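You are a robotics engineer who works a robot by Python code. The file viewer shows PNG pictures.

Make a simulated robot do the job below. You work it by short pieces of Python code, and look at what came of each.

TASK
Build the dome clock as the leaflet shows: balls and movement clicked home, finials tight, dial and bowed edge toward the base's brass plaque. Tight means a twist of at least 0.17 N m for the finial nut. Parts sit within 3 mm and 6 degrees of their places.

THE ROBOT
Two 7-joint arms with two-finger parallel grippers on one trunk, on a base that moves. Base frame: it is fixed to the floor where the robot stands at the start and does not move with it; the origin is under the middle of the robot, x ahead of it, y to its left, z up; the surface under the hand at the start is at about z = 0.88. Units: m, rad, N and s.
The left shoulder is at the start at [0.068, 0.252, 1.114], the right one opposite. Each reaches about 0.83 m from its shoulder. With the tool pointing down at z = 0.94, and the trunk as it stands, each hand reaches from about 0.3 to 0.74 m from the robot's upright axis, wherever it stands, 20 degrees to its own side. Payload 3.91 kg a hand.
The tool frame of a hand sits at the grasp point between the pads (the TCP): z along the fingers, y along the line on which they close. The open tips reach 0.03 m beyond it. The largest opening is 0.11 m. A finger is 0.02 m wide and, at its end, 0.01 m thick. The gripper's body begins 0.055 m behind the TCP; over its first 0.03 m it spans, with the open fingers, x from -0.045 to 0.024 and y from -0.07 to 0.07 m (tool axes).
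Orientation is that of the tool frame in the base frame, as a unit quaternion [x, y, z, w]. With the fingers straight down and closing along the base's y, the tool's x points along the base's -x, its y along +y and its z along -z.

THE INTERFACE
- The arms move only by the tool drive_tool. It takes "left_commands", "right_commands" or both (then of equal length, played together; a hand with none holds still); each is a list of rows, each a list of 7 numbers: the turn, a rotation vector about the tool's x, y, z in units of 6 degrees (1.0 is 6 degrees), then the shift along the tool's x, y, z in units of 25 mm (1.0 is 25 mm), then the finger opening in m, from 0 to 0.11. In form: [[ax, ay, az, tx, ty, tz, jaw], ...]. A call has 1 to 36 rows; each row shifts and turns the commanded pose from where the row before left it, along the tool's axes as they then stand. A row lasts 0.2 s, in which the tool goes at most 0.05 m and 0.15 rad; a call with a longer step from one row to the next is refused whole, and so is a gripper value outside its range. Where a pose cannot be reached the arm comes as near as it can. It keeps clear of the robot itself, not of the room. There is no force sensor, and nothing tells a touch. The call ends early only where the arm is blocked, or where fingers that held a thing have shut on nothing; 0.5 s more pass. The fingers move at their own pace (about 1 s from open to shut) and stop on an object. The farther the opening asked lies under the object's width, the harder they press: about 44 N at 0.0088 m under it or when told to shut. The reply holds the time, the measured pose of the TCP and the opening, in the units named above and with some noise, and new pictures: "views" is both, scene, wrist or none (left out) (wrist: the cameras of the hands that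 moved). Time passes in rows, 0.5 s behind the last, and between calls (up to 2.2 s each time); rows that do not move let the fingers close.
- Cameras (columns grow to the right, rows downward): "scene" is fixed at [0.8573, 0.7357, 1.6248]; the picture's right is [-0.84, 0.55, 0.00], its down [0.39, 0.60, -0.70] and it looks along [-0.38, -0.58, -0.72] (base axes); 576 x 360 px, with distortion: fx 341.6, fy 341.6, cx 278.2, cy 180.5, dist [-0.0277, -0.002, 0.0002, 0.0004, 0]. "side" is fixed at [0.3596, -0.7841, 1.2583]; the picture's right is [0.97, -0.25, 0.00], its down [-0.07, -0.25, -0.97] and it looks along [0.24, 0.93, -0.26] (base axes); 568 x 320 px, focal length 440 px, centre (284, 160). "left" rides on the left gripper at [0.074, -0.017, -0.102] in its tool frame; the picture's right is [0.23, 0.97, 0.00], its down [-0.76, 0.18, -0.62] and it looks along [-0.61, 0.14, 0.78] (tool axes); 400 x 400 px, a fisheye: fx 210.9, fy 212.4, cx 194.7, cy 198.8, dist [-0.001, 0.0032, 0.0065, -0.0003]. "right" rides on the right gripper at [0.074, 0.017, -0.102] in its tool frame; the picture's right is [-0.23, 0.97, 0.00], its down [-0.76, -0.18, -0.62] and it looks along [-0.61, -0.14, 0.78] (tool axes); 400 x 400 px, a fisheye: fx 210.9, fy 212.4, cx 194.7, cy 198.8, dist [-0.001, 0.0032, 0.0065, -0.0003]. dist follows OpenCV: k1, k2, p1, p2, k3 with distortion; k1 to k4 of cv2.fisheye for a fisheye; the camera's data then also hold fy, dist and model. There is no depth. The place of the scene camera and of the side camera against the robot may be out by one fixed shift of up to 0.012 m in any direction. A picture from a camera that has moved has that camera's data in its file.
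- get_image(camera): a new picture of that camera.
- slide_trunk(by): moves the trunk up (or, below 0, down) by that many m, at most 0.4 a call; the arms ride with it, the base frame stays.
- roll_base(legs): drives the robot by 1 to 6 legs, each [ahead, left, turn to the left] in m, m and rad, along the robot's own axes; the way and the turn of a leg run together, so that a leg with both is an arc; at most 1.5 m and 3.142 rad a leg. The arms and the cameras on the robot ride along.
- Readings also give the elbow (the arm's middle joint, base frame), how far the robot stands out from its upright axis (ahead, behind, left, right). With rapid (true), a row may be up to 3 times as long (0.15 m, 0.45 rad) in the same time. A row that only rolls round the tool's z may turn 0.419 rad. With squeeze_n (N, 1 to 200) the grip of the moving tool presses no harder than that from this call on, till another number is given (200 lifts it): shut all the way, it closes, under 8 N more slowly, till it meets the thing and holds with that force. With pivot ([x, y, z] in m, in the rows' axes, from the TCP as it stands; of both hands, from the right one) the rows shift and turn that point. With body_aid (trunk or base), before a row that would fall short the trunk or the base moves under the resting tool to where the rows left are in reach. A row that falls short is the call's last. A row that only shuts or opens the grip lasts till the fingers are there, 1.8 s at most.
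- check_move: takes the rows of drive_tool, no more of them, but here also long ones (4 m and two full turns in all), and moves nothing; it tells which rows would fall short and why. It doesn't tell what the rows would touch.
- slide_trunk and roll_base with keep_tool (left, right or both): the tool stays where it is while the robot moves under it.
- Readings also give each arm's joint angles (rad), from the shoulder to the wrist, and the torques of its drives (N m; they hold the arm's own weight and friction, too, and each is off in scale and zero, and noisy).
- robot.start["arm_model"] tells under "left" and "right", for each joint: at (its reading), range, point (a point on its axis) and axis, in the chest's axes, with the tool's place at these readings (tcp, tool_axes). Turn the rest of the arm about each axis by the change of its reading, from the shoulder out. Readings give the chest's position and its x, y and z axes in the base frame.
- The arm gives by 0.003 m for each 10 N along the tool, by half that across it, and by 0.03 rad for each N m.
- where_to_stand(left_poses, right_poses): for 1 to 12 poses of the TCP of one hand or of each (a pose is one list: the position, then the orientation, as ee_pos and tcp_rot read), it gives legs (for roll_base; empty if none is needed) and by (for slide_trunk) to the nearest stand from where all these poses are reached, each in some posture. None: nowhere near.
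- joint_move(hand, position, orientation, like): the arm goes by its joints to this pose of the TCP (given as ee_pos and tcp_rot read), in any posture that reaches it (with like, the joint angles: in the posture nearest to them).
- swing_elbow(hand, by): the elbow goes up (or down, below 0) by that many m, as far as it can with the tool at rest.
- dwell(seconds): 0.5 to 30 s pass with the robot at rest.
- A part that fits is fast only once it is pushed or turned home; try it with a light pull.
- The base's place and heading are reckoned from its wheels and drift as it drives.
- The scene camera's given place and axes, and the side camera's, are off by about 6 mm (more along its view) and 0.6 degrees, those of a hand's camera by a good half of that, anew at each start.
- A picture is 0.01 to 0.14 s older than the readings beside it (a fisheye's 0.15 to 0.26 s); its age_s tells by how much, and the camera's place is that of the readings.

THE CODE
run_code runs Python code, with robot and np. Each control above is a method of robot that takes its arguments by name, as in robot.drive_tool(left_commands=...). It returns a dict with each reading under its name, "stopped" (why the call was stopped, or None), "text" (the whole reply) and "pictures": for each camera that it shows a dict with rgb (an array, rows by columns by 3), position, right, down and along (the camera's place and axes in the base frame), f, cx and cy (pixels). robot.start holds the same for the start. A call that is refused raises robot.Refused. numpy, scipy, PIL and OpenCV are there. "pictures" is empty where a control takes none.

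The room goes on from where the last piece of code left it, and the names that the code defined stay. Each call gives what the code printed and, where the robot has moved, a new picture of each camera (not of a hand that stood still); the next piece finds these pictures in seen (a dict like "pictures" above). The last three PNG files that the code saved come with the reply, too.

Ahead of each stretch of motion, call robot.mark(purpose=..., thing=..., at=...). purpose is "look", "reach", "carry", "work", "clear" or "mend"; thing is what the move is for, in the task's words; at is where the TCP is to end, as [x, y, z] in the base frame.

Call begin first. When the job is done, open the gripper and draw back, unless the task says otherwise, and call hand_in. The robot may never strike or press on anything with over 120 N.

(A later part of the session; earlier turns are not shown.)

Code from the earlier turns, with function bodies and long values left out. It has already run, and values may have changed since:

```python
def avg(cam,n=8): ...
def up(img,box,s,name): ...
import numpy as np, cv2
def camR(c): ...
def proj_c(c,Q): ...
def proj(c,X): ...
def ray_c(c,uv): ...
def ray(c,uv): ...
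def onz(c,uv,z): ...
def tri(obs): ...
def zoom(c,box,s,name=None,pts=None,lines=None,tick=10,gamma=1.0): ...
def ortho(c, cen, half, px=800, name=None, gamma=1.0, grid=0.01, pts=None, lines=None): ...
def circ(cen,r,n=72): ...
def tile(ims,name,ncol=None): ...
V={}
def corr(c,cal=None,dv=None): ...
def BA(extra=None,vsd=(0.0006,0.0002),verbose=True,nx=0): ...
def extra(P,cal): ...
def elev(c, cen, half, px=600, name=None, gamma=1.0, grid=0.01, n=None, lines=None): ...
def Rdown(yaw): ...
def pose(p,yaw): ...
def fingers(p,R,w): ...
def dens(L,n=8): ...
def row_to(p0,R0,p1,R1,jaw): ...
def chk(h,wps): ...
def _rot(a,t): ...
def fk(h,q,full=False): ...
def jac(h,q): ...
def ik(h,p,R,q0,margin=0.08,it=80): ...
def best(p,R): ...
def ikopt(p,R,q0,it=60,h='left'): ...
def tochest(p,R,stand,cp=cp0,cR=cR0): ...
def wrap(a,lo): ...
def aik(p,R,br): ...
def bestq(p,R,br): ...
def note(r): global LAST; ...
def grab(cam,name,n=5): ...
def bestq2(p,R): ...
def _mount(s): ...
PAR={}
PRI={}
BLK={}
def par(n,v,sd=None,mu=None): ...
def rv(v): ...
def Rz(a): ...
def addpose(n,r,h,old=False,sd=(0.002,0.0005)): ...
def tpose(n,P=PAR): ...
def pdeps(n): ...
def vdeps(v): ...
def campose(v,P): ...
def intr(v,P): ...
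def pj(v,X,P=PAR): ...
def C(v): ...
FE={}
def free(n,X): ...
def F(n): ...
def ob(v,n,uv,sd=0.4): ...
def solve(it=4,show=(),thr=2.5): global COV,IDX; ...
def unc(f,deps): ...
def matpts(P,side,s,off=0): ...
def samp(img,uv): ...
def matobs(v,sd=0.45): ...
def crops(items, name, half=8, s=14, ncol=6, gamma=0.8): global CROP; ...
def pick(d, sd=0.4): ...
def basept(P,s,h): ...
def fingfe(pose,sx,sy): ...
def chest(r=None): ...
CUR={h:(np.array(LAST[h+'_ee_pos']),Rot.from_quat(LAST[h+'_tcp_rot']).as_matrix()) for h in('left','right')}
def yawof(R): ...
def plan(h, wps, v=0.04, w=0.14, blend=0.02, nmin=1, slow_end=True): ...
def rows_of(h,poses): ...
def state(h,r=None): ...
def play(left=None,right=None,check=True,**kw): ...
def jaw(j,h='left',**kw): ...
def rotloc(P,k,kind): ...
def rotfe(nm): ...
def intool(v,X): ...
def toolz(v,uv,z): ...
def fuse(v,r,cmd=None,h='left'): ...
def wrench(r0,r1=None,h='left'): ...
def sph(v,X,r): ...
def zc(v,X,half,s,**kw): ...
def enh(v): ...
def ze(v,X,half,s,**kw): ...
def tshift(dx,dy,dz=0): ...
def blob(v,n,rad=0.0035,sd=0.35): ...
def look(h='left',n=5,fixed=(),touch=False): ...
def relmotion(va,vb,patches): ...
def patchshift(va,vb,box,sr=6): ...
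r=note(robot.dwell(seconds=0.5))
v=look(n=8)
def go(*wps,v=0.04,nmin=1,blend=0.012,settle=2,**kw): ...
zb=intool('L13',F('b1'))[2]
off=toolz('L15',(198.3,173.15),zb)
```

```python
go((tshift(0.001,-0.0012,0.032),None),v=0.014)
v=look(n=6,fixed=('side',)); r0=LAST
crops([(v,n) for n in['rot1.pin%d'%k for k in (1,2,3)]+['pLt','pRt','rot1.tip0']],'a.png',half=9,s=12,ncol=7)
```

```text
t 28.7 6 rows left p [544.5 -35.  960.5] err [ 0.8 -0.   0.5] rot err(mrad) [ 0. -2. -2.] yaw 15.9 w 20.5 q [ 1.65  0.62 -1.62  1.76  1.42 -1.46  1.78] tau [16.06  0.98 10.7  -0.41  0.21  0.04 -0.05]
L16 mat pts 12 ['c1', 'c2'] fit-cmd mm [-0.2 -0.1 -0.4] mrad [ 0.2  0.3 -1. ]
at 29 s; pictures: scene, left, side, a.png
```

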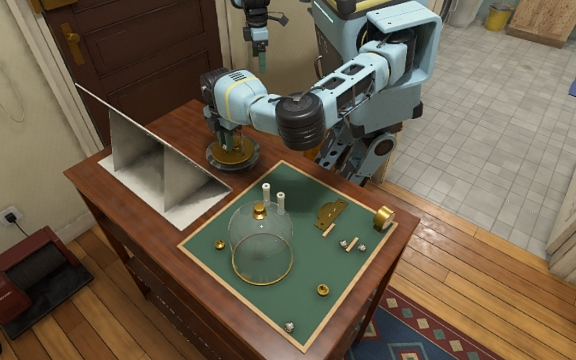

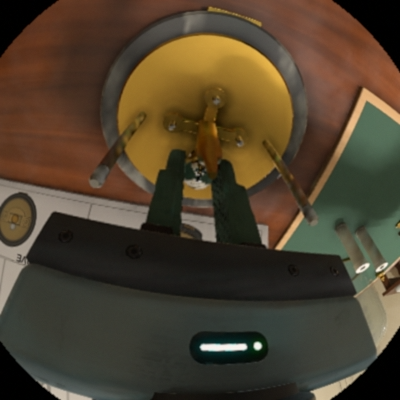

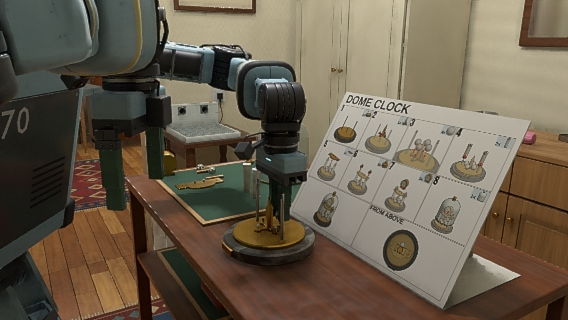

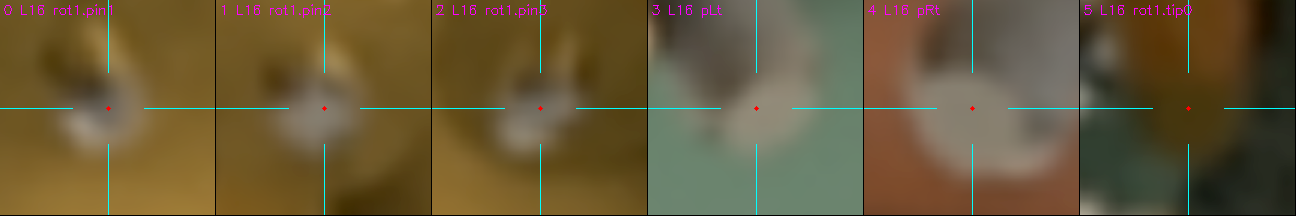

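```python
pick({0:(102,115),1:(316,116),2:(533,115),3:(767,118,.6),4:(964,117,.6),5:(1190,120,.8)},0.45)
solve(show=['rot1','dv_L16']); e=intool('L16',F('rot1.pin0')); print(e)
robot.mark(purpose='work',thing='ball',at=[0.5437,-0.035,0.948])
p=tshift(e[0]+0.002,e[1]-0.0003); print(p)
go(([p[0],p[1],0.958],None,None,0.003),([p[0],p[1],0.9475],None,None,0.004),blend=0.001,settle=1)
print('F',wrench(r0))
v=look(n=6,fixed=('side',),touch=True)
print('ball shift',patchshift('L16',v,(182,165,214,192)))
tile([zoom(V[v],(140,85,260,200),5,gamma=0.7,pts=[pj(v,F('rot1.pin%d'%k))[0] for k in range(4)]+[pj(v,F('rot1.tip0'))[0]]),zoom(V['side17'],(248,185,303,240),10,gamma=0.7)],'a.png')
```

```text
rot1 [522.2 -40.7 916.  271.1] +- [0.4 0.3 1.5 4.6]
dv_L16 [ 0.3  0.4 -0.  -0.3 -0.2 -0.3] +- [1.  1.1 0.9 0.2 0.2 0.3]
[-0.0022  0.0002  0.0345]
[ 0.5439 -0.0351  0.96  ]
t 30.0 6 rows left p [544.4 -34.8 949.2] err [0.5 0.3 1.7] rot err(mrad) [ 4.  3. -0.] yaw 16.0 w 20.5 q [ 1.63  0.61 -1.62  1.74  1.41 -1.45  1.77] tau [13.93  0.33  8.57 -1.09 -0.36  0.6  -0.02]
F [ 3.  -2.7 -8.6]
L17 mat pts 11 ['c1'] fit-cmd mm [-0.4  0.1  1.8] mrad [ 2.1  3.2 -1.4]
ball shift (array([-0.1,  0. ]), 0.943)
at 30 s; pictures: scene, left, side, a.png
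```

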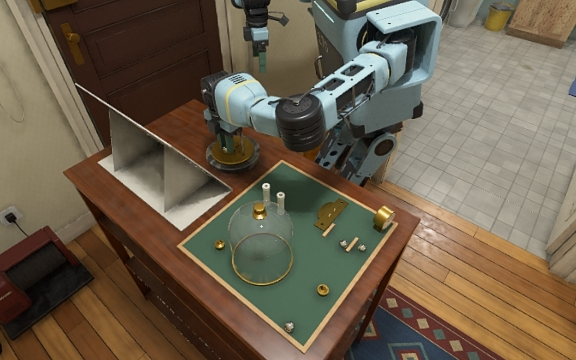

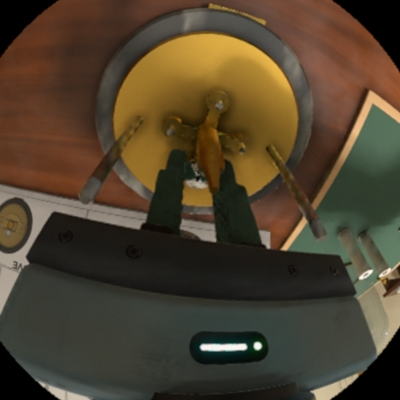

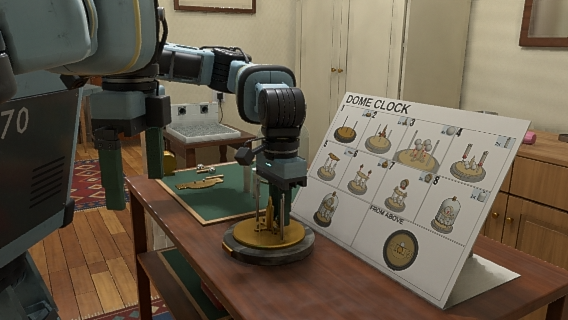

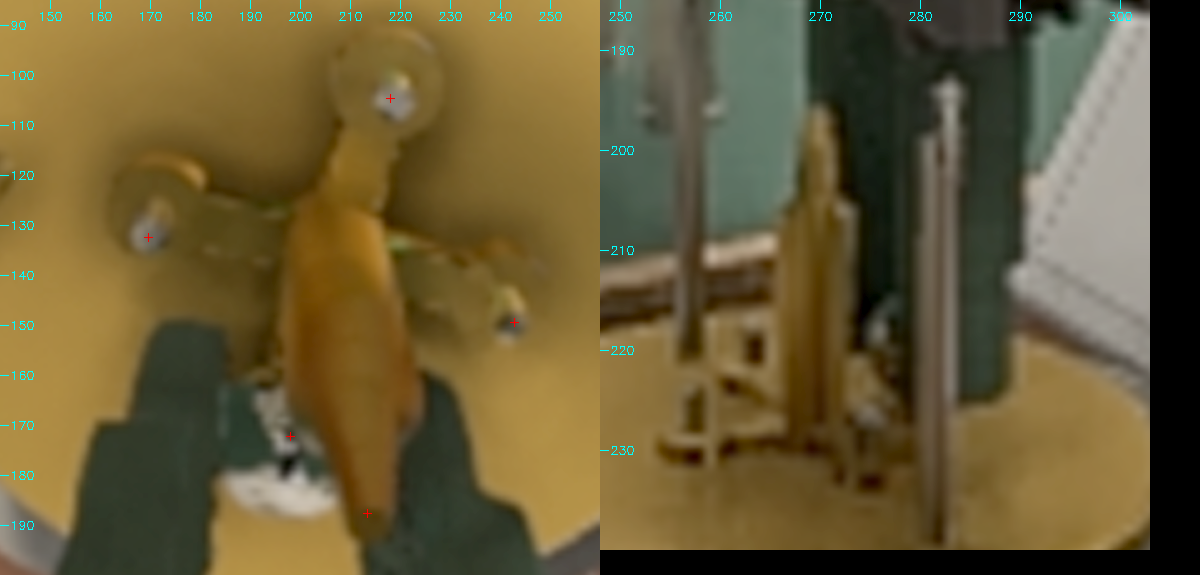

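```python
def rep(v,ref,ks=(1,2,3)):
    out=[]
    for n in['rot1.pin%d'%k for k in ks]+['rot1.tip0']:
        u=pj(ref,F(n))[0]; d0=pj(v,F(n))[0]-u; u=np.round(u).astype(int); d,cc=patchshift(ref,v,(u[0]-6,u[1]-6,u[0]+7,u[1]+7),sr=14); out.append('%s %s(%.2f)'%(n[5:],(d-d0).round(1),cc))
    print('  moved px:',' '.join(out))
go(([p[0],p[1],0.9435],None,None,0.002),blend=0.001,settle=1)
print('F',wrench(r0))
v=look(n=6,fixed=('side',),touch=True); rep(v,'L17')
print('ball shift',patchshift('L17',v,(182,165,204,192)),tpose(v)[0])
tile([zoom(V[v],(140,85,260,200),5,gamma=0.7,pts=[pj(v,F('rot1.pin%d'%k))[0] for k in range(4)]+[pj(v,F('rot1.tip0'))[0]]),zoom(V['side18'],(248,185,303,240),10,gamma=0.7)],'a.png')
```

```text
t 31.1 5 rows left p [543.3 -34.8 948.8] err [-0.6  0.3  5.3] rot err(mrad) [ 1. -4. -2.] yaw 15.9 w 20.5 q [ 1.63  0.61 -1.62  1.75  1.4  -1.44  1.78] tau [11.02  0.07  5.42 -0.91  0.04  0.58  0.  ]
F [  1.   -2.6 -16.4]
L18 mat pts 11 ['c1', 'c2'] fit-cmd mm [-0.8 -0.3  5.1] mrad [ 0.6 -1.4 -2.6]
  moved px: pin1 [-7.6  3.7](0.55) pin2 [ 0.9 -0.5](0.77) pin3 [ 0.4 -0.1](0.77) tip0 [-0.4  3.9](0.98)
ball shift (array([-0.1 ,  0.05]), 0.986) [ 0.5431 -0.0354  0.9486]
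at 31 s; pictures: scene, side, a.png
```

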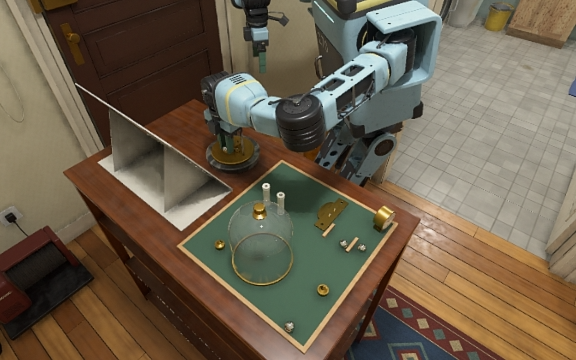

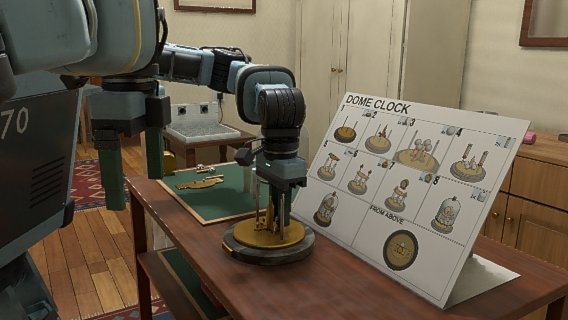

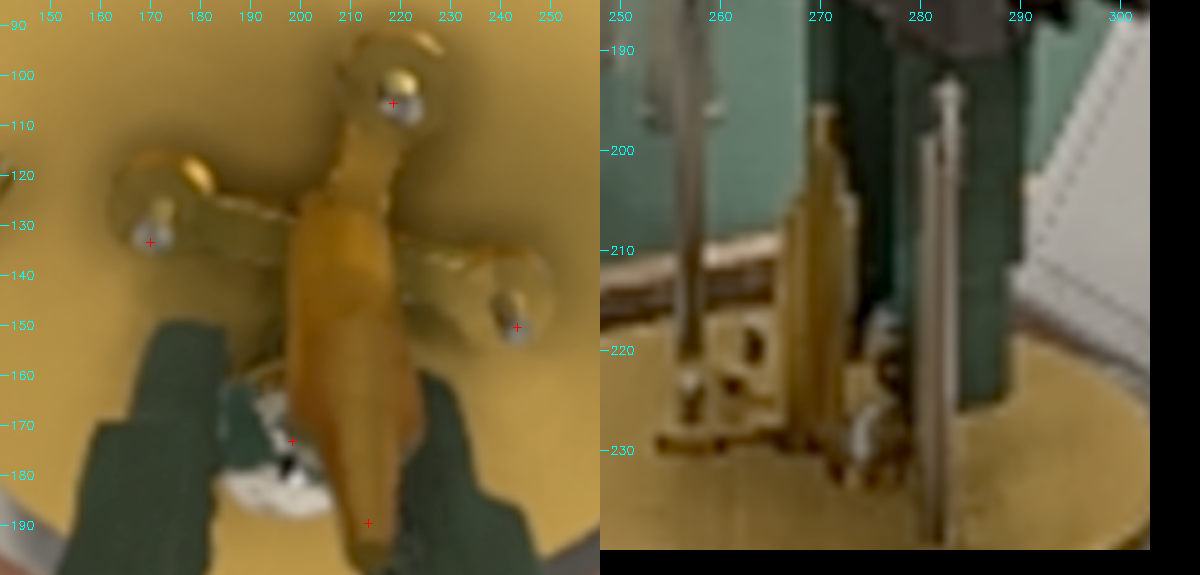

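```python
go(([p[0],p[1],0.9535],None,None,0.004),blend=0.001,settle=2)
print('F',wrench(r0))
v=look(n=6,fixed=('side',),touch=True)
print('ball shift',patchshift('L17',v,(182,165,204,192)),tpose(v)[0])
def showrot(v,sv,ref='side11'):
    tile([zoom(V[v],(140,85,260,200),4.5,gamma=0.7,pts=[pj(v,F('rot1.pin%d'%k))[0] for k in range(4)]+[pj(v,F('rot1.tip0'))[0]])]+[zoom(V[s],(248,188,293,240),10,gamma=0.7,pts=[pj(s,F('rot1.tip0'))[0],pj(s,F('rot1.pad2'))[0]]) for s in(sv,ref)],'a.png')
showrot(v,'side19','side16')
```

```text
t 32.4 6 rows left p [544.1 -34.3 953.9] err [0.2 0.8 0.4] rot err(mrad) [ 0. -2. -2.] yaw 15.9 w 20.5 q [ 1.65  0.62 -1.64  1.76  1.42 -1.44  1.78] tau [16.12  0.51 10.46 -0.54  0.05 -0.12 -0.06]
F [ 0.6  0.7 -0.3]
L19 mat pts 11 ['c1', 'c2'] fit-cmd mm [-0.7  0.  -0. ] mrad [-0.1 -1.1 -1. ]
ball shift (array([-0.1 ,  0.05]), 0.978) [ 0.5432 -0.035   0.9535]
at 32 s; pictures: scene, left, side, a.png
```

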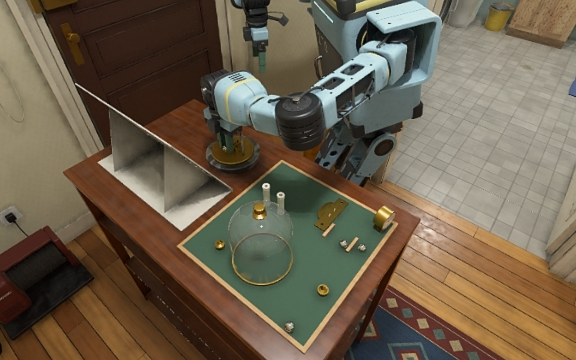

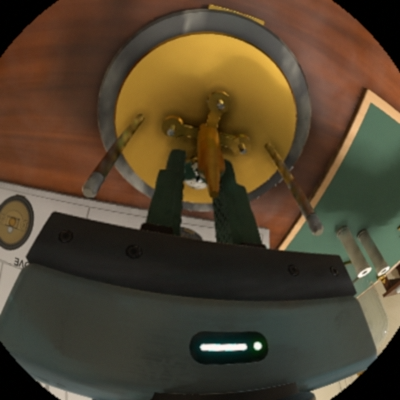

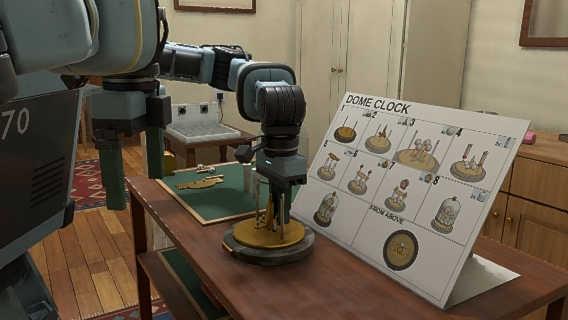

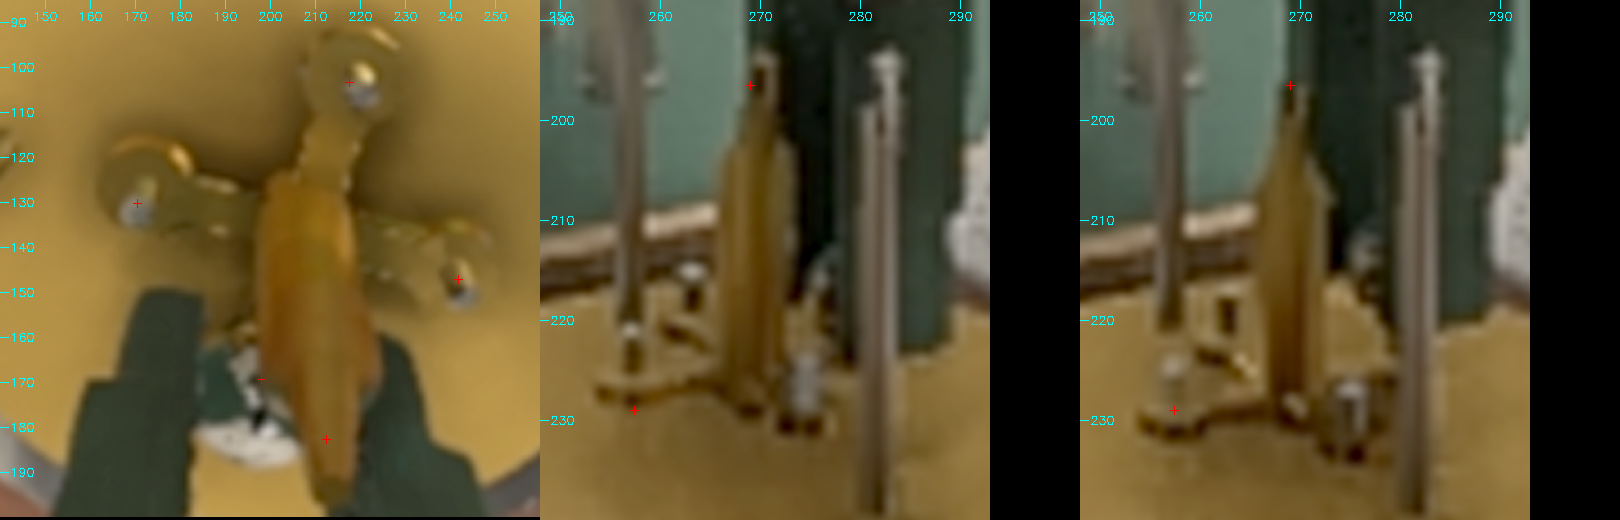

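```python
tile([zc(v,F('b2')*0.5+F('b3')*0.5,h,s,gamma=0.6,lines=[sph(v,F(n),0.011) for n in('b2','b3')]) for v,h,s in(('L3',24,10),('L6',30,8))]+[ortho(C(v),[0.445,0.43,0.8945],0.048,480,gamma=0.7,pts=[F('b2'),F('b3')]) for v in('L3','left0','scene0')],'a.png',3)
print(F('b2'),F('b3'),F('b4'))
```

```text
[0.4571 0.4189 0.8982] [0.4276 0.4538 0.8983] [0.684  0.5145 0.8982]
at 32 s; pictures: a.png
```

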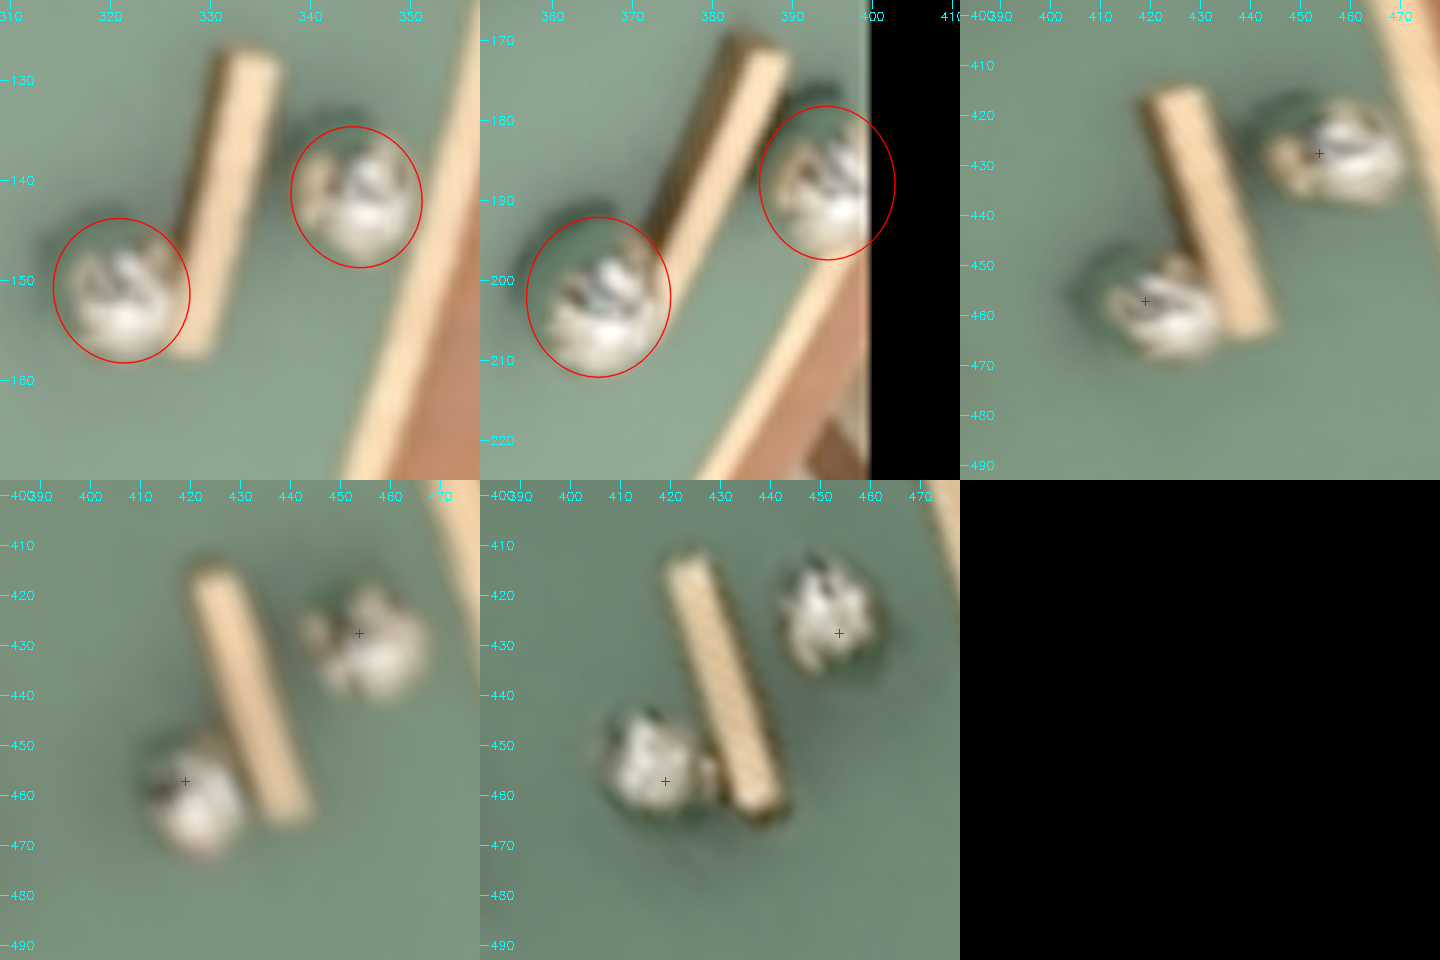

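```python
for vv,n,d in(('L3','b2',(0.3,0)),('L3','b3',(0.3,0)),('L6','b2',(0.2,0)),('L6','b3',(0.4,-0.2))): ob(vv,n,pj(vv,F(n))[0]+d,0.4)
solve(2)
def release(z,j=0.032):
    p,R=CUR['left']; q=np.array([p[0],p[1],z]); play(left=[((p+q)/2,R,0.0),(q,R,0.0),(q,R,0.0),(q,R,j)],check=False)
robot.mark(purpose='clear',thing='ball',at=[0.544,-0.035,1.04])
release(0.9488)
b=F('b2').copy()
robot.mark(purpose='reach',thing='ball',at=[float(b[0]),float(b[1]),0.921])
p=CUR['left'][0]
go(([p[0],p[1],1.0],16,0.032,0.03),([p[0]-0.005,p[1]+0.004,1.048],16),([0.475,0.2,1.04],-35,0.036),([b[0],b[1]-0.02,1.0],-73),([b[0],b[1]-0.001,0.975],-73),([b[0],b[1]-0.001,0.935],-73,None,0.025))
v=look(n=8,fixed=('side',))
def showball(v,n):
    b=F(n); print('pred',pj(v,b)[0].round(1),'r px',np.linalg.norm(sph(v,b,0.011)-pj(v,b),axis=1).mean().round(1))
    return [zc(v,b,24,10,gamma=0.45),zc(v,b,24,10,gamma=0.45,lines=[sph(v,b,0.011)])]
tile(showball(v,'b2')+[zoom(V['side20'],(248,190,296,238),10,gamma=0.7,pts=[pj('side20',F('rot1.tip0'))[0]],lines=[sph('side20',F('rot1.pad0')+[0,0,0.0097],0.011)])],'a.png')
```

```text
t 33.5 4 rows left p [543.  -35.2 948.9] err [-0.9 -0.1  0.1] rot err(mrad) [ 0. -2. -2.] yaw 15.9 w 31.5 q [ 1.64  0.62 -1.64  1.75  1.41 -1.44  1.78] tau [15.57  0.53 10.24 -0.25  0.13  0.02 -0.04]
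t 37.6 20 rows left p [455.6 418.3 935.9] err [-1.4  0.1  0.9] rot err(mrad) [-1. -2. -0.] yaw -73.0 w 34.5 q [ 1.65  1.92 -1.82  2.09  1.42 -1.2  -0.74] tau [ 0.78  2.31  9.34 -0.38  0.08 -0.07  0.02]
L20 mat pts 27 ['hN'] fit-cmd mm [-0.7  0.2  0.4] mrad [ 0.1 -0.3 -0.3]
pred [199.7 160. ] r px 15.1
at 38 s; pictures: scene, left, side, a.png
```

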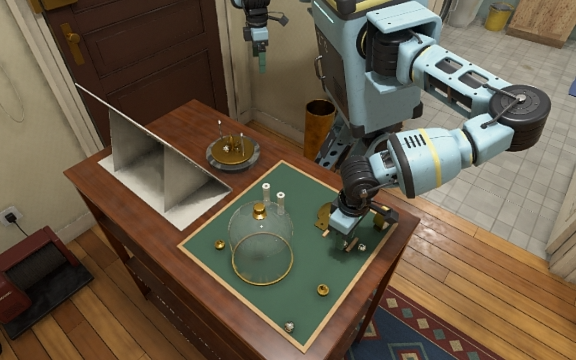

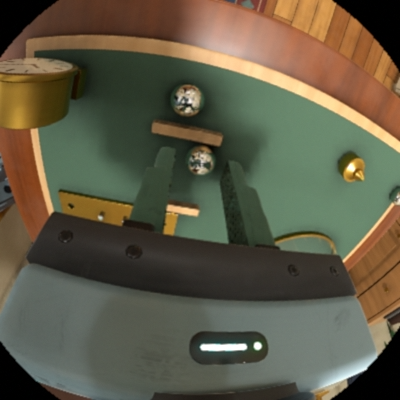

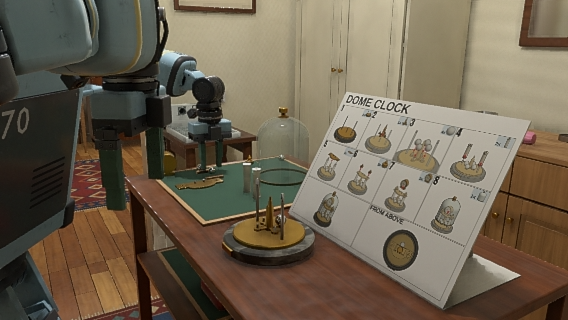

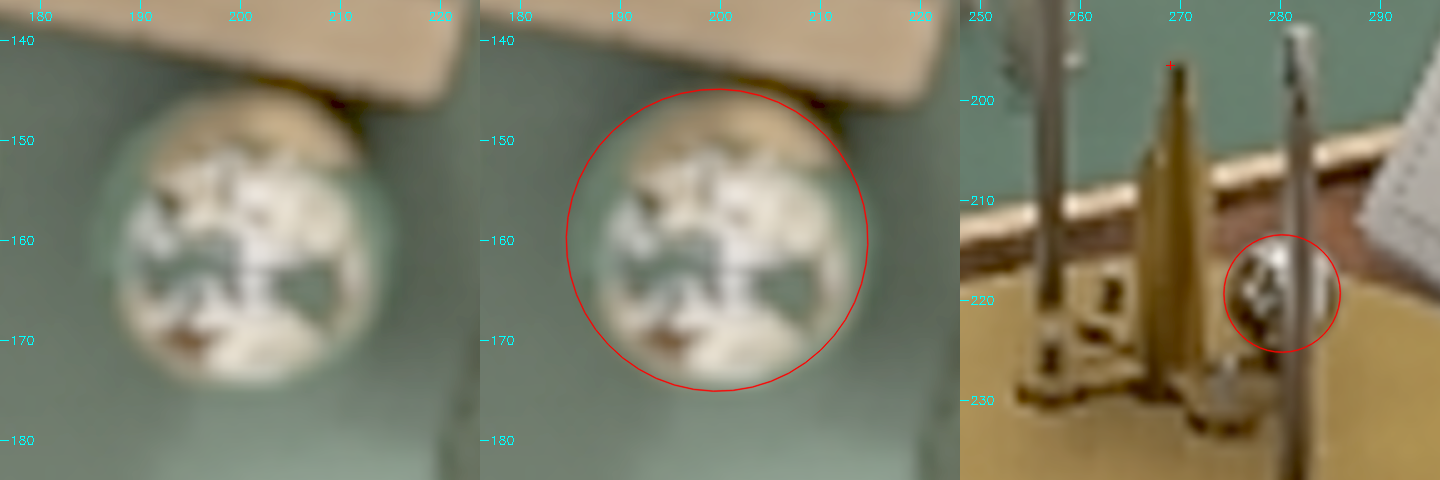

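```python
ob('L20','b2',(200.4,159.8),0.3); solve(2); e=intool('L20',F('b2')); print(e,F('b2'),PAR['mat'][2],'strip edge',intool('L20',onz(C('L20'),(200,142.6),0.896)))
def gripball(dx,dy,dz):
    p=tshift(dx,dy,dz); P=plan('left',[(p,None,0.03)],v=0.008); R=P[-1][1]
    play(left=P+[(p,R,0.027),(p,R,0.0)],squeeze_n=35)
gripball(e[0]-0.0008,e[1]-0.0002,e[2]-0.023)
vg=look(n=4)
t=F('rot1.pin3'); p=CUR['left'][0]
robot.mark(purpose='carry',thing='ball',at=[float(t[0]),float(t[1]),0.949])
go(([p[0],p[1],0.97],-73),([p[0]+0.005,p[1]-0.06,1.02],-73),([0.50,0.06,1.05],-74),([t[0]-0.002,t[1]+0.006,1.05],-74.3),([t[0],t[1],1.025],-74.3),([t[0],t[1],0.992],-74.3,None,0.02))
v=look(n=8,fixed=('side',))
def showpins(v):
    return zoom(V[v],(155,75,255,195),8,gamma=0.7,pts=[pj(v,F('rot1.pin%d'%k))[0] for k in range(4)]+[pj(v,F('rot1.tip0'))[0]])
tile([showpins(v)],'b.png')
crops([(v,n) for n in['rot1.pin%d'%k for k in (1,2,3)]+['pLt','pRt','rot1.tip0']],'a.png',half=9,s=12,ncol=7)
```

```text
[0.0008 0.0013 0.0373] [0.4573 0.4195 0.8981] 0.8885673705982288 strip edge [ 0.0131 -0.0019  0.0394]
t 39.3 5 rows left p [457.5 418.3 923. ] err [-0.6 -0.2  2.3] rot err(mrad) [-1. -2. -0.] yaw -73.0 w 20.3 q [ 1.63  1.9  -1.85  2.07  1.4  -1.15 -0.73] tau [ 1.05  2.37  8.97 -0.57  0.13 -0.01 -0.06]
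L21 mat pts 25 [] fit-cmd mm [-0.4 -0.8  0.4] mrad [ 0.   0.1 -1. ]
t 43.4 20 rows left p [529.4 -63.2 991.3] err [ 0.7  0.6 -0.7] rot err(mrad) [-4. -2. -2.] yaw -74.4 w 20.3 q [ 1.7   0.55 -1.6   1.77  1.47 -1.5   0.27] tau [16.13  0.74 10.36 -0.54  0.04  0.06  0.  ]
L22 mat pts 0 [] fit-cmd mm [0.1 0.3 0.2] mrad [-2.  -0.4 -1.5]
at 43 s; pictures: scene, left, side, b.png, a.png
```

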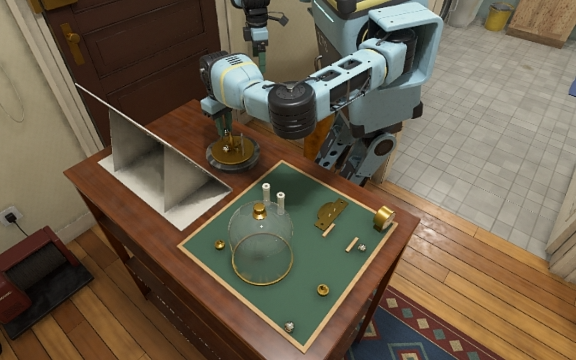

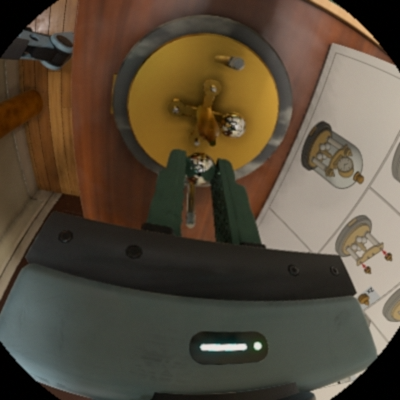

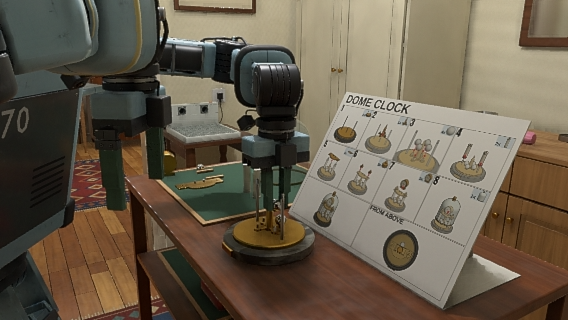

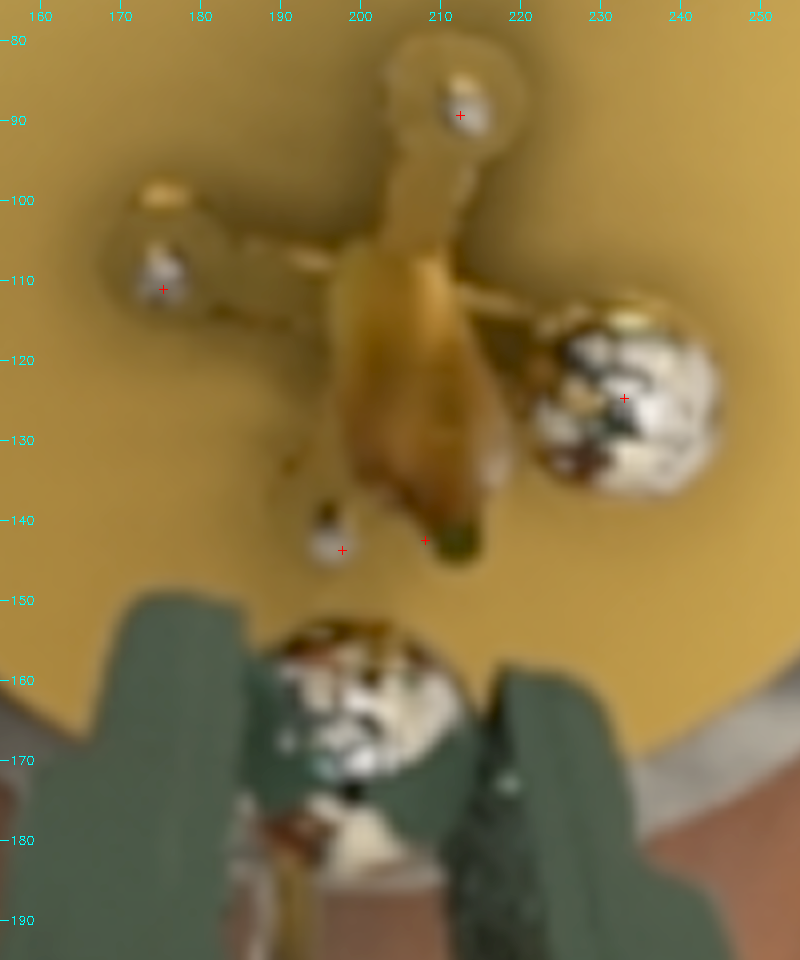

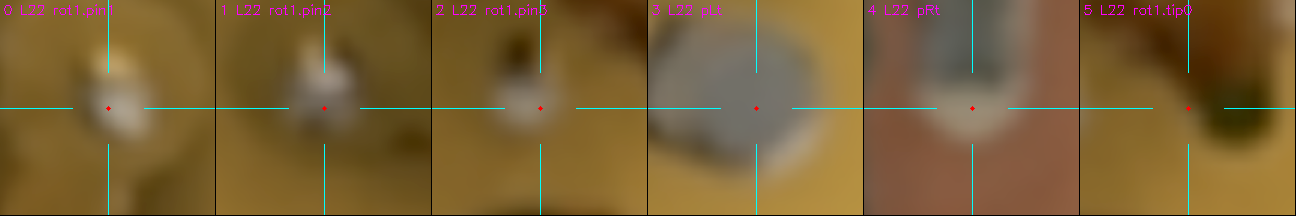

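```python
def newrot(nm,prev):
    x=PAR[prev]; par(nm,[x[0],x[1],x[2],x[3],0,0],[0.01,0.01,0.01,0.1,0.03,0.03])
    for kind in('pad','pin','tip','ball'):
        for k in range(4):
            FE['%s.%s%d'%(nm,kind,k)]=([nm,'rotg'],lambda P,k=k,kind=kind:P[nm][:3]+rv([P[nm][4],P[nm][5],0])@Rz(P[nm][3])@(rotloc(P,k,kind)+[0,0,0.0097*(kind=='ball')]))
    BLK[(nm,)]=([nm,'base','rot1'],lambda P:np.array([*(P[nm][:2]-P['base'][:2]),P[nm][2]-P['rot1'][2]-0.0001])/[0.0004,0.0004,0.0002],1)
def rename(a,b):
    for i,c in enumerate(CROP[:-1]):
        if isinstance(c[1],str): CROP[i]=(c[0],c[1].replace(a,b),c[2])
newrot('rot2','rot1'); rename('rot1','rot2')
pick({0:(116,110),1:(324,101,.5),2:(527,103,.3),3:(760,108,.7),4:(973,104,.6),5:(1235,112,.5)})
solve(show=['rot2','dv_L22','base'])
zb=intool('L21',F('b2')); off=toolz('L22',(199.0,168.4),zb[2]); e=intool('L22',F('rot2.pin3')); print(zb,off,e,np.degrees(PAR['rot2'][3]-PAR['base'][3]))
go((tshift(e[0]-off[0],e[1]-0.0002,e[2]-0.0348),None),v=0.014)
v=look(n=6,fixed=('side',)); r0=LAST
crops([(v,n) for n in['rot2.pin1','rot2.pin2','pLt','pLf','rot2.tip0']],'a.png',half=9,s=12,ncol=7)
```

```text
rot2 [521.7 -40.6 916.1 239.5 -14.8  42.9] +- [0.4 0.3 1.5 7.9 6.7 7. ]
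dv_L22 [ 0.2 -0.3  0.1  0.   0.   0.1] +- [1.2 1.2 1.2 0.3 0.3 0.3]
base [522.  -40.3 909.9 279.8  48.   87.4  22.2] +- [0.3 0.2 1.4 2.1 0.2 0.4 0.5]
[0.0021 0.0002 0.023 ] [ 0.0016 -0.0001  0.023 ] [ 0.0001 -0.001   0.0671] -2.305165827170824
t 44.7 6 rows left p [527.8 -65.7 959.9] err [-0.2 -0.1  0.2] rot err(mrad) [-3. -0. -2.] yaw -74.4 w 20.3 q [ 1.65  0.54 -1.62  1.74  1.42 -1.46  0.26] tau [16.39  0.24 10.57 -0.2   0.13  0.   -0.03]
L23 mat pts 0 [] fit-cmd mm [ 0.1 -0.1  0.1] mrad [-1.6 -0.3 -1. ]
at 45 s; pictures: scene, left, side, a.png
```

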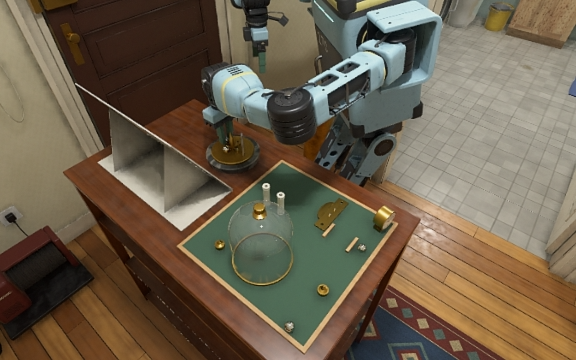

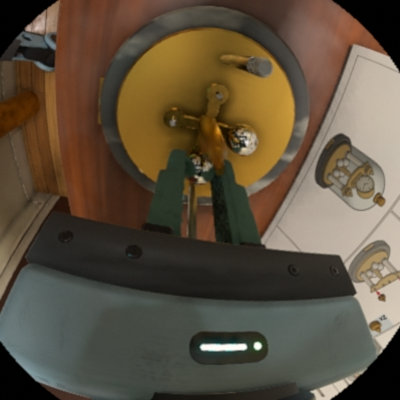

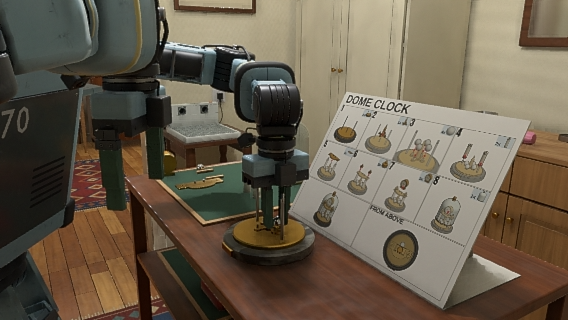

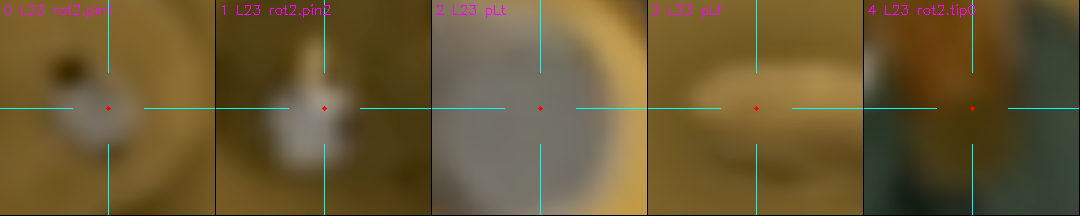

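```python
pick({0:(97,117),1:(311,123),2:(529,130,.9),3:(745,120,.9),4:(962,130,1.0)})
solve(2,show=['rot2','dv_L23']); e=intool('L23',F('rot2.pin3')); print(e,off)
p=tshift(e[0]-off[0],e[1]-0.0002); print(p)
robot.mark(purpose='work',thing='ball',at=[float(p[0]),float(p[1]),0.948])
go(([p[0],p[1],0.958],None,None,0.002),([p[0],p[1],0.9435],None,None,0.004),blend=0.001,settle=1)
print('F',wrench(r0))
v=look(n=6,fixed=('side',),touch=True); print(tpose(v)[0],'ball shift',patchshift('L23',v,(186,154,206,180)))
def showrot(v,sv,ref,nm):
    tile([zoom(V[v],(140,85,275,205),4.3,gamma=0.7,pts=[pj(v,F(nm+'.pin%d'%k))[0] for k in range(4)]+[pj(v,F(nm+'.tip0'))[0]])]+[zoom(V[s],(248,188,293,240),10,gamma=0.7,pts=[pj(s,F(nm+'.tip0'))[0],pj(s,F(nm+'.pad2'))[0]]) for s in(sv,ref)],'a.png')
showrot(v,'side24','side23','rot2')
```

```text
rot2 [521.5 -40.7 916.3 242.9 -14.4  45.2] +- [0.3 0.3 1.5 6.3 6.1 6.2]
dv_L23 [ 0.1 -0.2 -0.1  0.   0.4 -0.2] +- [1.2 1.2 1.2 0.3 0.3 0.4]
[ 0.0013 -0.0001  0.0343] [ 0.0016 -0.0001  0.023 ]
[ 0.5278 -0.0659  0.9597]
t 46.2 7 rows left p [526.5 -65.7 948.8] err [-1.3  0.2  5.3] rot err(mrad) [-1. -2. -0.] yaw -74.3 w 20.3 q [ 1.63  0.53 -1.63  1.73  1.4  -1.45  0.26] tau [11.96  0.17  5.92 -0.89 -0.2   0.87  0.  ]
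F [  1.8  -4.3 -15.9]
L24 mat pts 0 [] fit-cmd mm [-1.1  1.1  5.7] mrad [-2. -0. -1.]
[ 0.5267 -0.0648  0.9492] ball shift (array([0.3, 0.1]), 0.797)
at 46 s; pictures: scene, left, side, a.png
```

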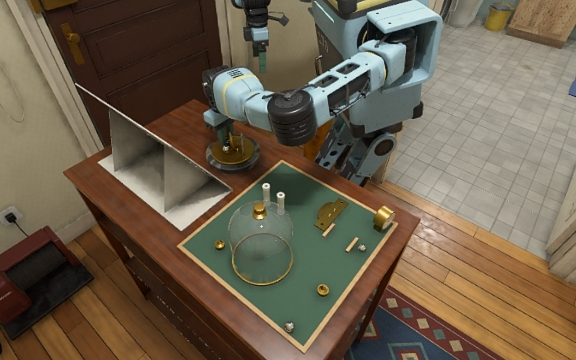

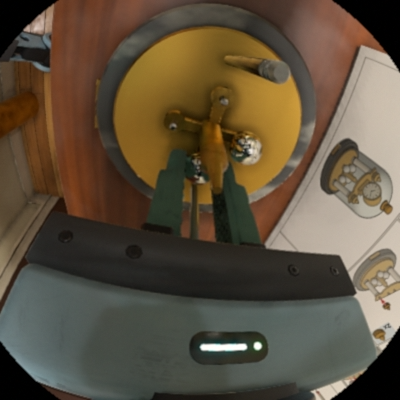

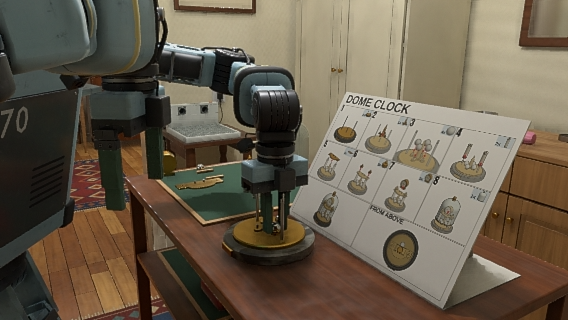

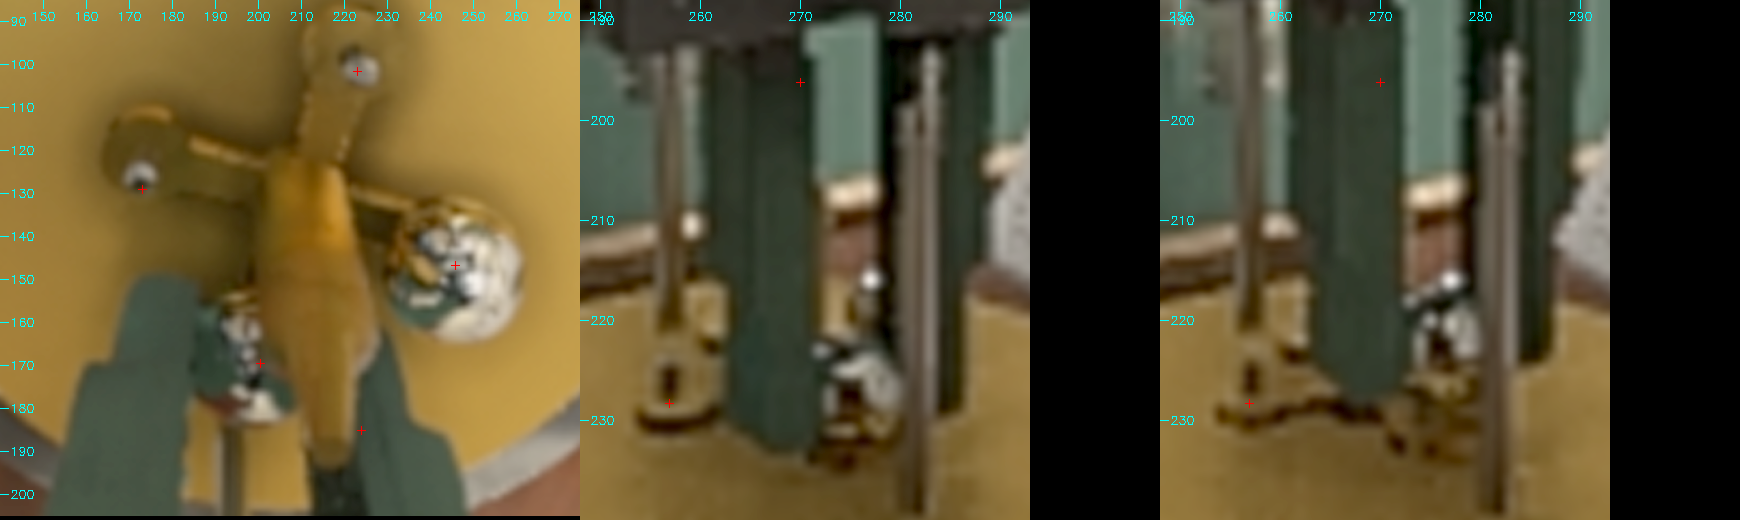

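```python
def about(c,deg,z=None):
    p,R=CUR['left']; Z=Rz(np.radians(deg)); c=np.array([c[0],c[1],0]); q=c+Z@(p-c)
    if z is not None: q[2]=z
    return q,Z@R
q,R=about(PAR['base'],2.5,0.9535)
go(([p[0],p[1],0.950],None,None,0.004),(q,R,None,0.003),blend=0.001,settle=1)
print('F',wrench(r0))
v=look(n=5,fixed=('side',),touch=True)
def pulltest(va,vb,pts):
    for u,w in pts: print((u,w),'moved in picture',patchshift(va,vb,(u-9,w-9,u+10,w+10),sr=10))
pulltest('L24',v,[(247,148),(172,126),(217,190),(278,70)])
print('if left behind:',[(pj(v,F(n))-pj('L24',F(n)))[0].round(1) for n in('rot2.ball0','rot2.pin2','rot2.tip0','pLt')])
print('side: front pad',patchshift('side24','side25',(252,223,262,234)))
showrot(v,'side25','side24','rot2')
```

```text
t 47.3 5 rows left p [529.  -64.5 953.1] err [ 0.1  1.1 -0.4] rot err(mrad) [-4.  1.  2.] yaw -71.7 w 20.3 q [ 1.63  0.54 -1.62  1.74  1.4  -1.46  0.31] tau [17.29 -0.18 11.41 -0.4   0.09  0.3  -0.03]
F [ 0.4 -1.5  1.4]
L25 mat pts 0 [] fit-cmd mm [-0.4  0.8 -0.2] mrad [-3.1  0.6  2.4]
(247, 148) moved in picture (array([0.05, 0.  ]), 0.97)
(172, 126) moved in picture (array([ 0.1 , -0.15]), 0.91)
(217, 190) moved in picture (array([ 0.05, -0.5 ]), 0.976)
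(278, 70) moved in picture (array([1.5 , 1.45]), 0.922)
if left behind: [array([-2.4, -1.9]), array([ 0.3, -4.7]), array([-2.1, -6.2]), array([ 0.3, -0.8])]
side: front pad (array([ 0.2, -1.2]), 0.913)
at 47 s; pictures: scene, left, side, a.png
```

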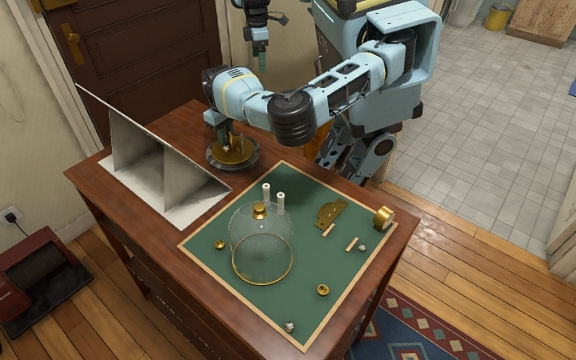

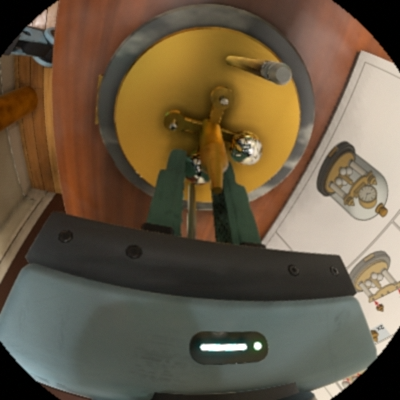

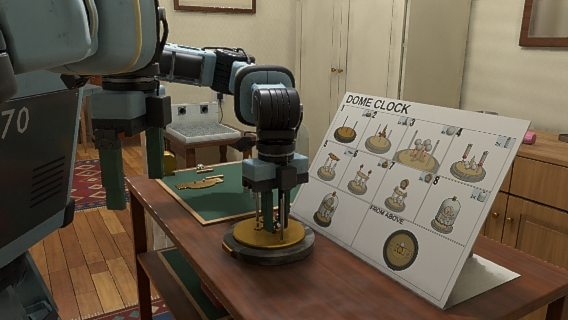

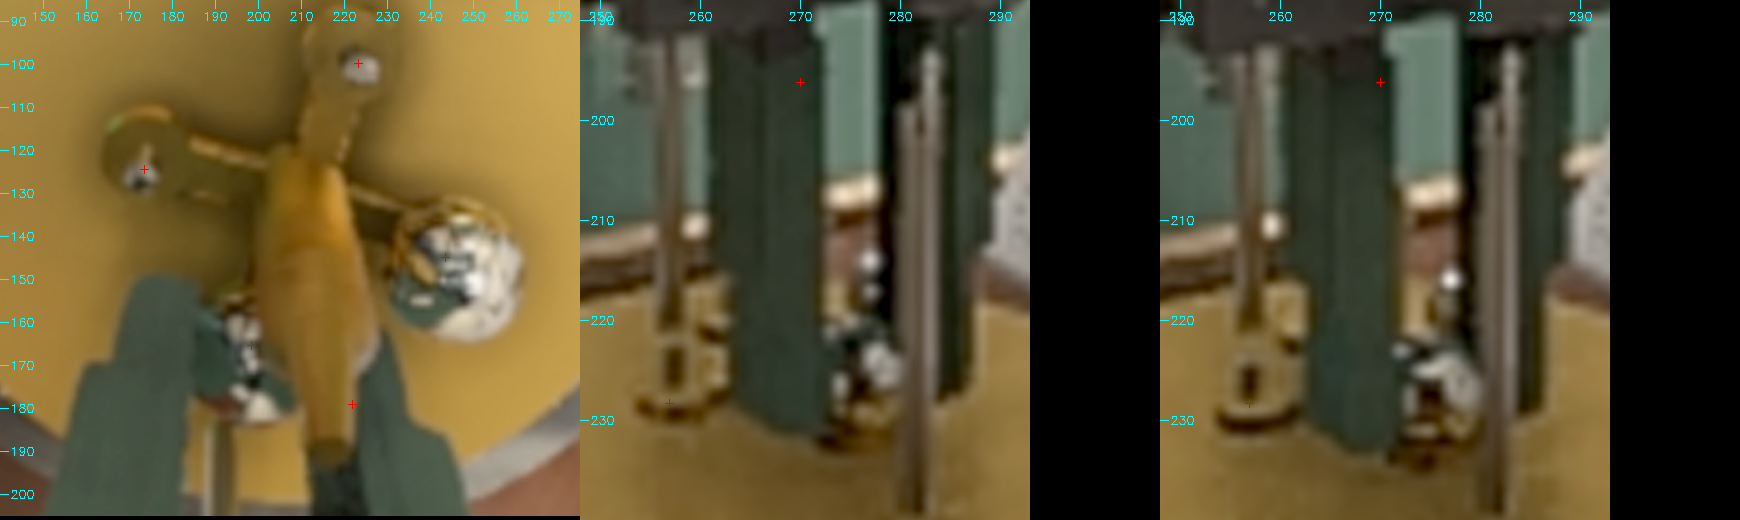

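```python
p=CUR['left'][0]
robot.mark(purpose='clear',thing='ball',at=[float(p[0]),float(p[1]),1.04])
release(0.949)
b=F('b3').copy()
robot.mark(purpose='reach',thing='ball',at=[float(b[0]),float(b[1]),0.921])
go(([p[0],p[1],1.0],None,0.032,0.03),([p[0]-0.001,p[1]+0.003,1.048],None),([0.47,0.2,1.045],-73,0.036),([b[0]+0.003,b[1]-0.02,1.0],-73),([b[0]+0.0005,b[1],0.975],-73),([b[0]+0.0005,b[1],0.935],-73,None,0.025))
v=look(n=8,fixed=('side',))
tile(showball(v,'b3')+[zoom(V['side26'],(248,190,296,238),10,gamma=0.7)],'a.png')
```

```text
t 48.6 4 rows left p [528.8 -65.5 948.7] err [-0.1  0.1 -0.3] rot err(mrad) [-3. -0.  2.] yaw -71.7 w 32.1 q [ 1.62  0.54 -1.62  1.73  1.39 -1.45  0.31] tau [16.38  0.71 10.43 -0.44  0.21  0.03 -0.08]
t 53.1 22 rows left p [426.4 454.9 934.8] err [-1.4  0.3 -0.2] rot err(mrad) [ 2. -1.  1.] yaw -72.9 w 35.2 q [ 1.67  2.05 -1.86  2.08  1.42 -1.19 -0.87] tau [-1.45  2.04  9.3  -0.48  0.07 -0.08  0.  ]
L26 mat pts 24 [] fit-cmd mm [-0.5 -0.1 -0.7] mrad [ 1.4 -0.9  0.3]
pred [198.3 161. ] r px 15.2
at 53 s; pictures: scene, left, side, a.png
```

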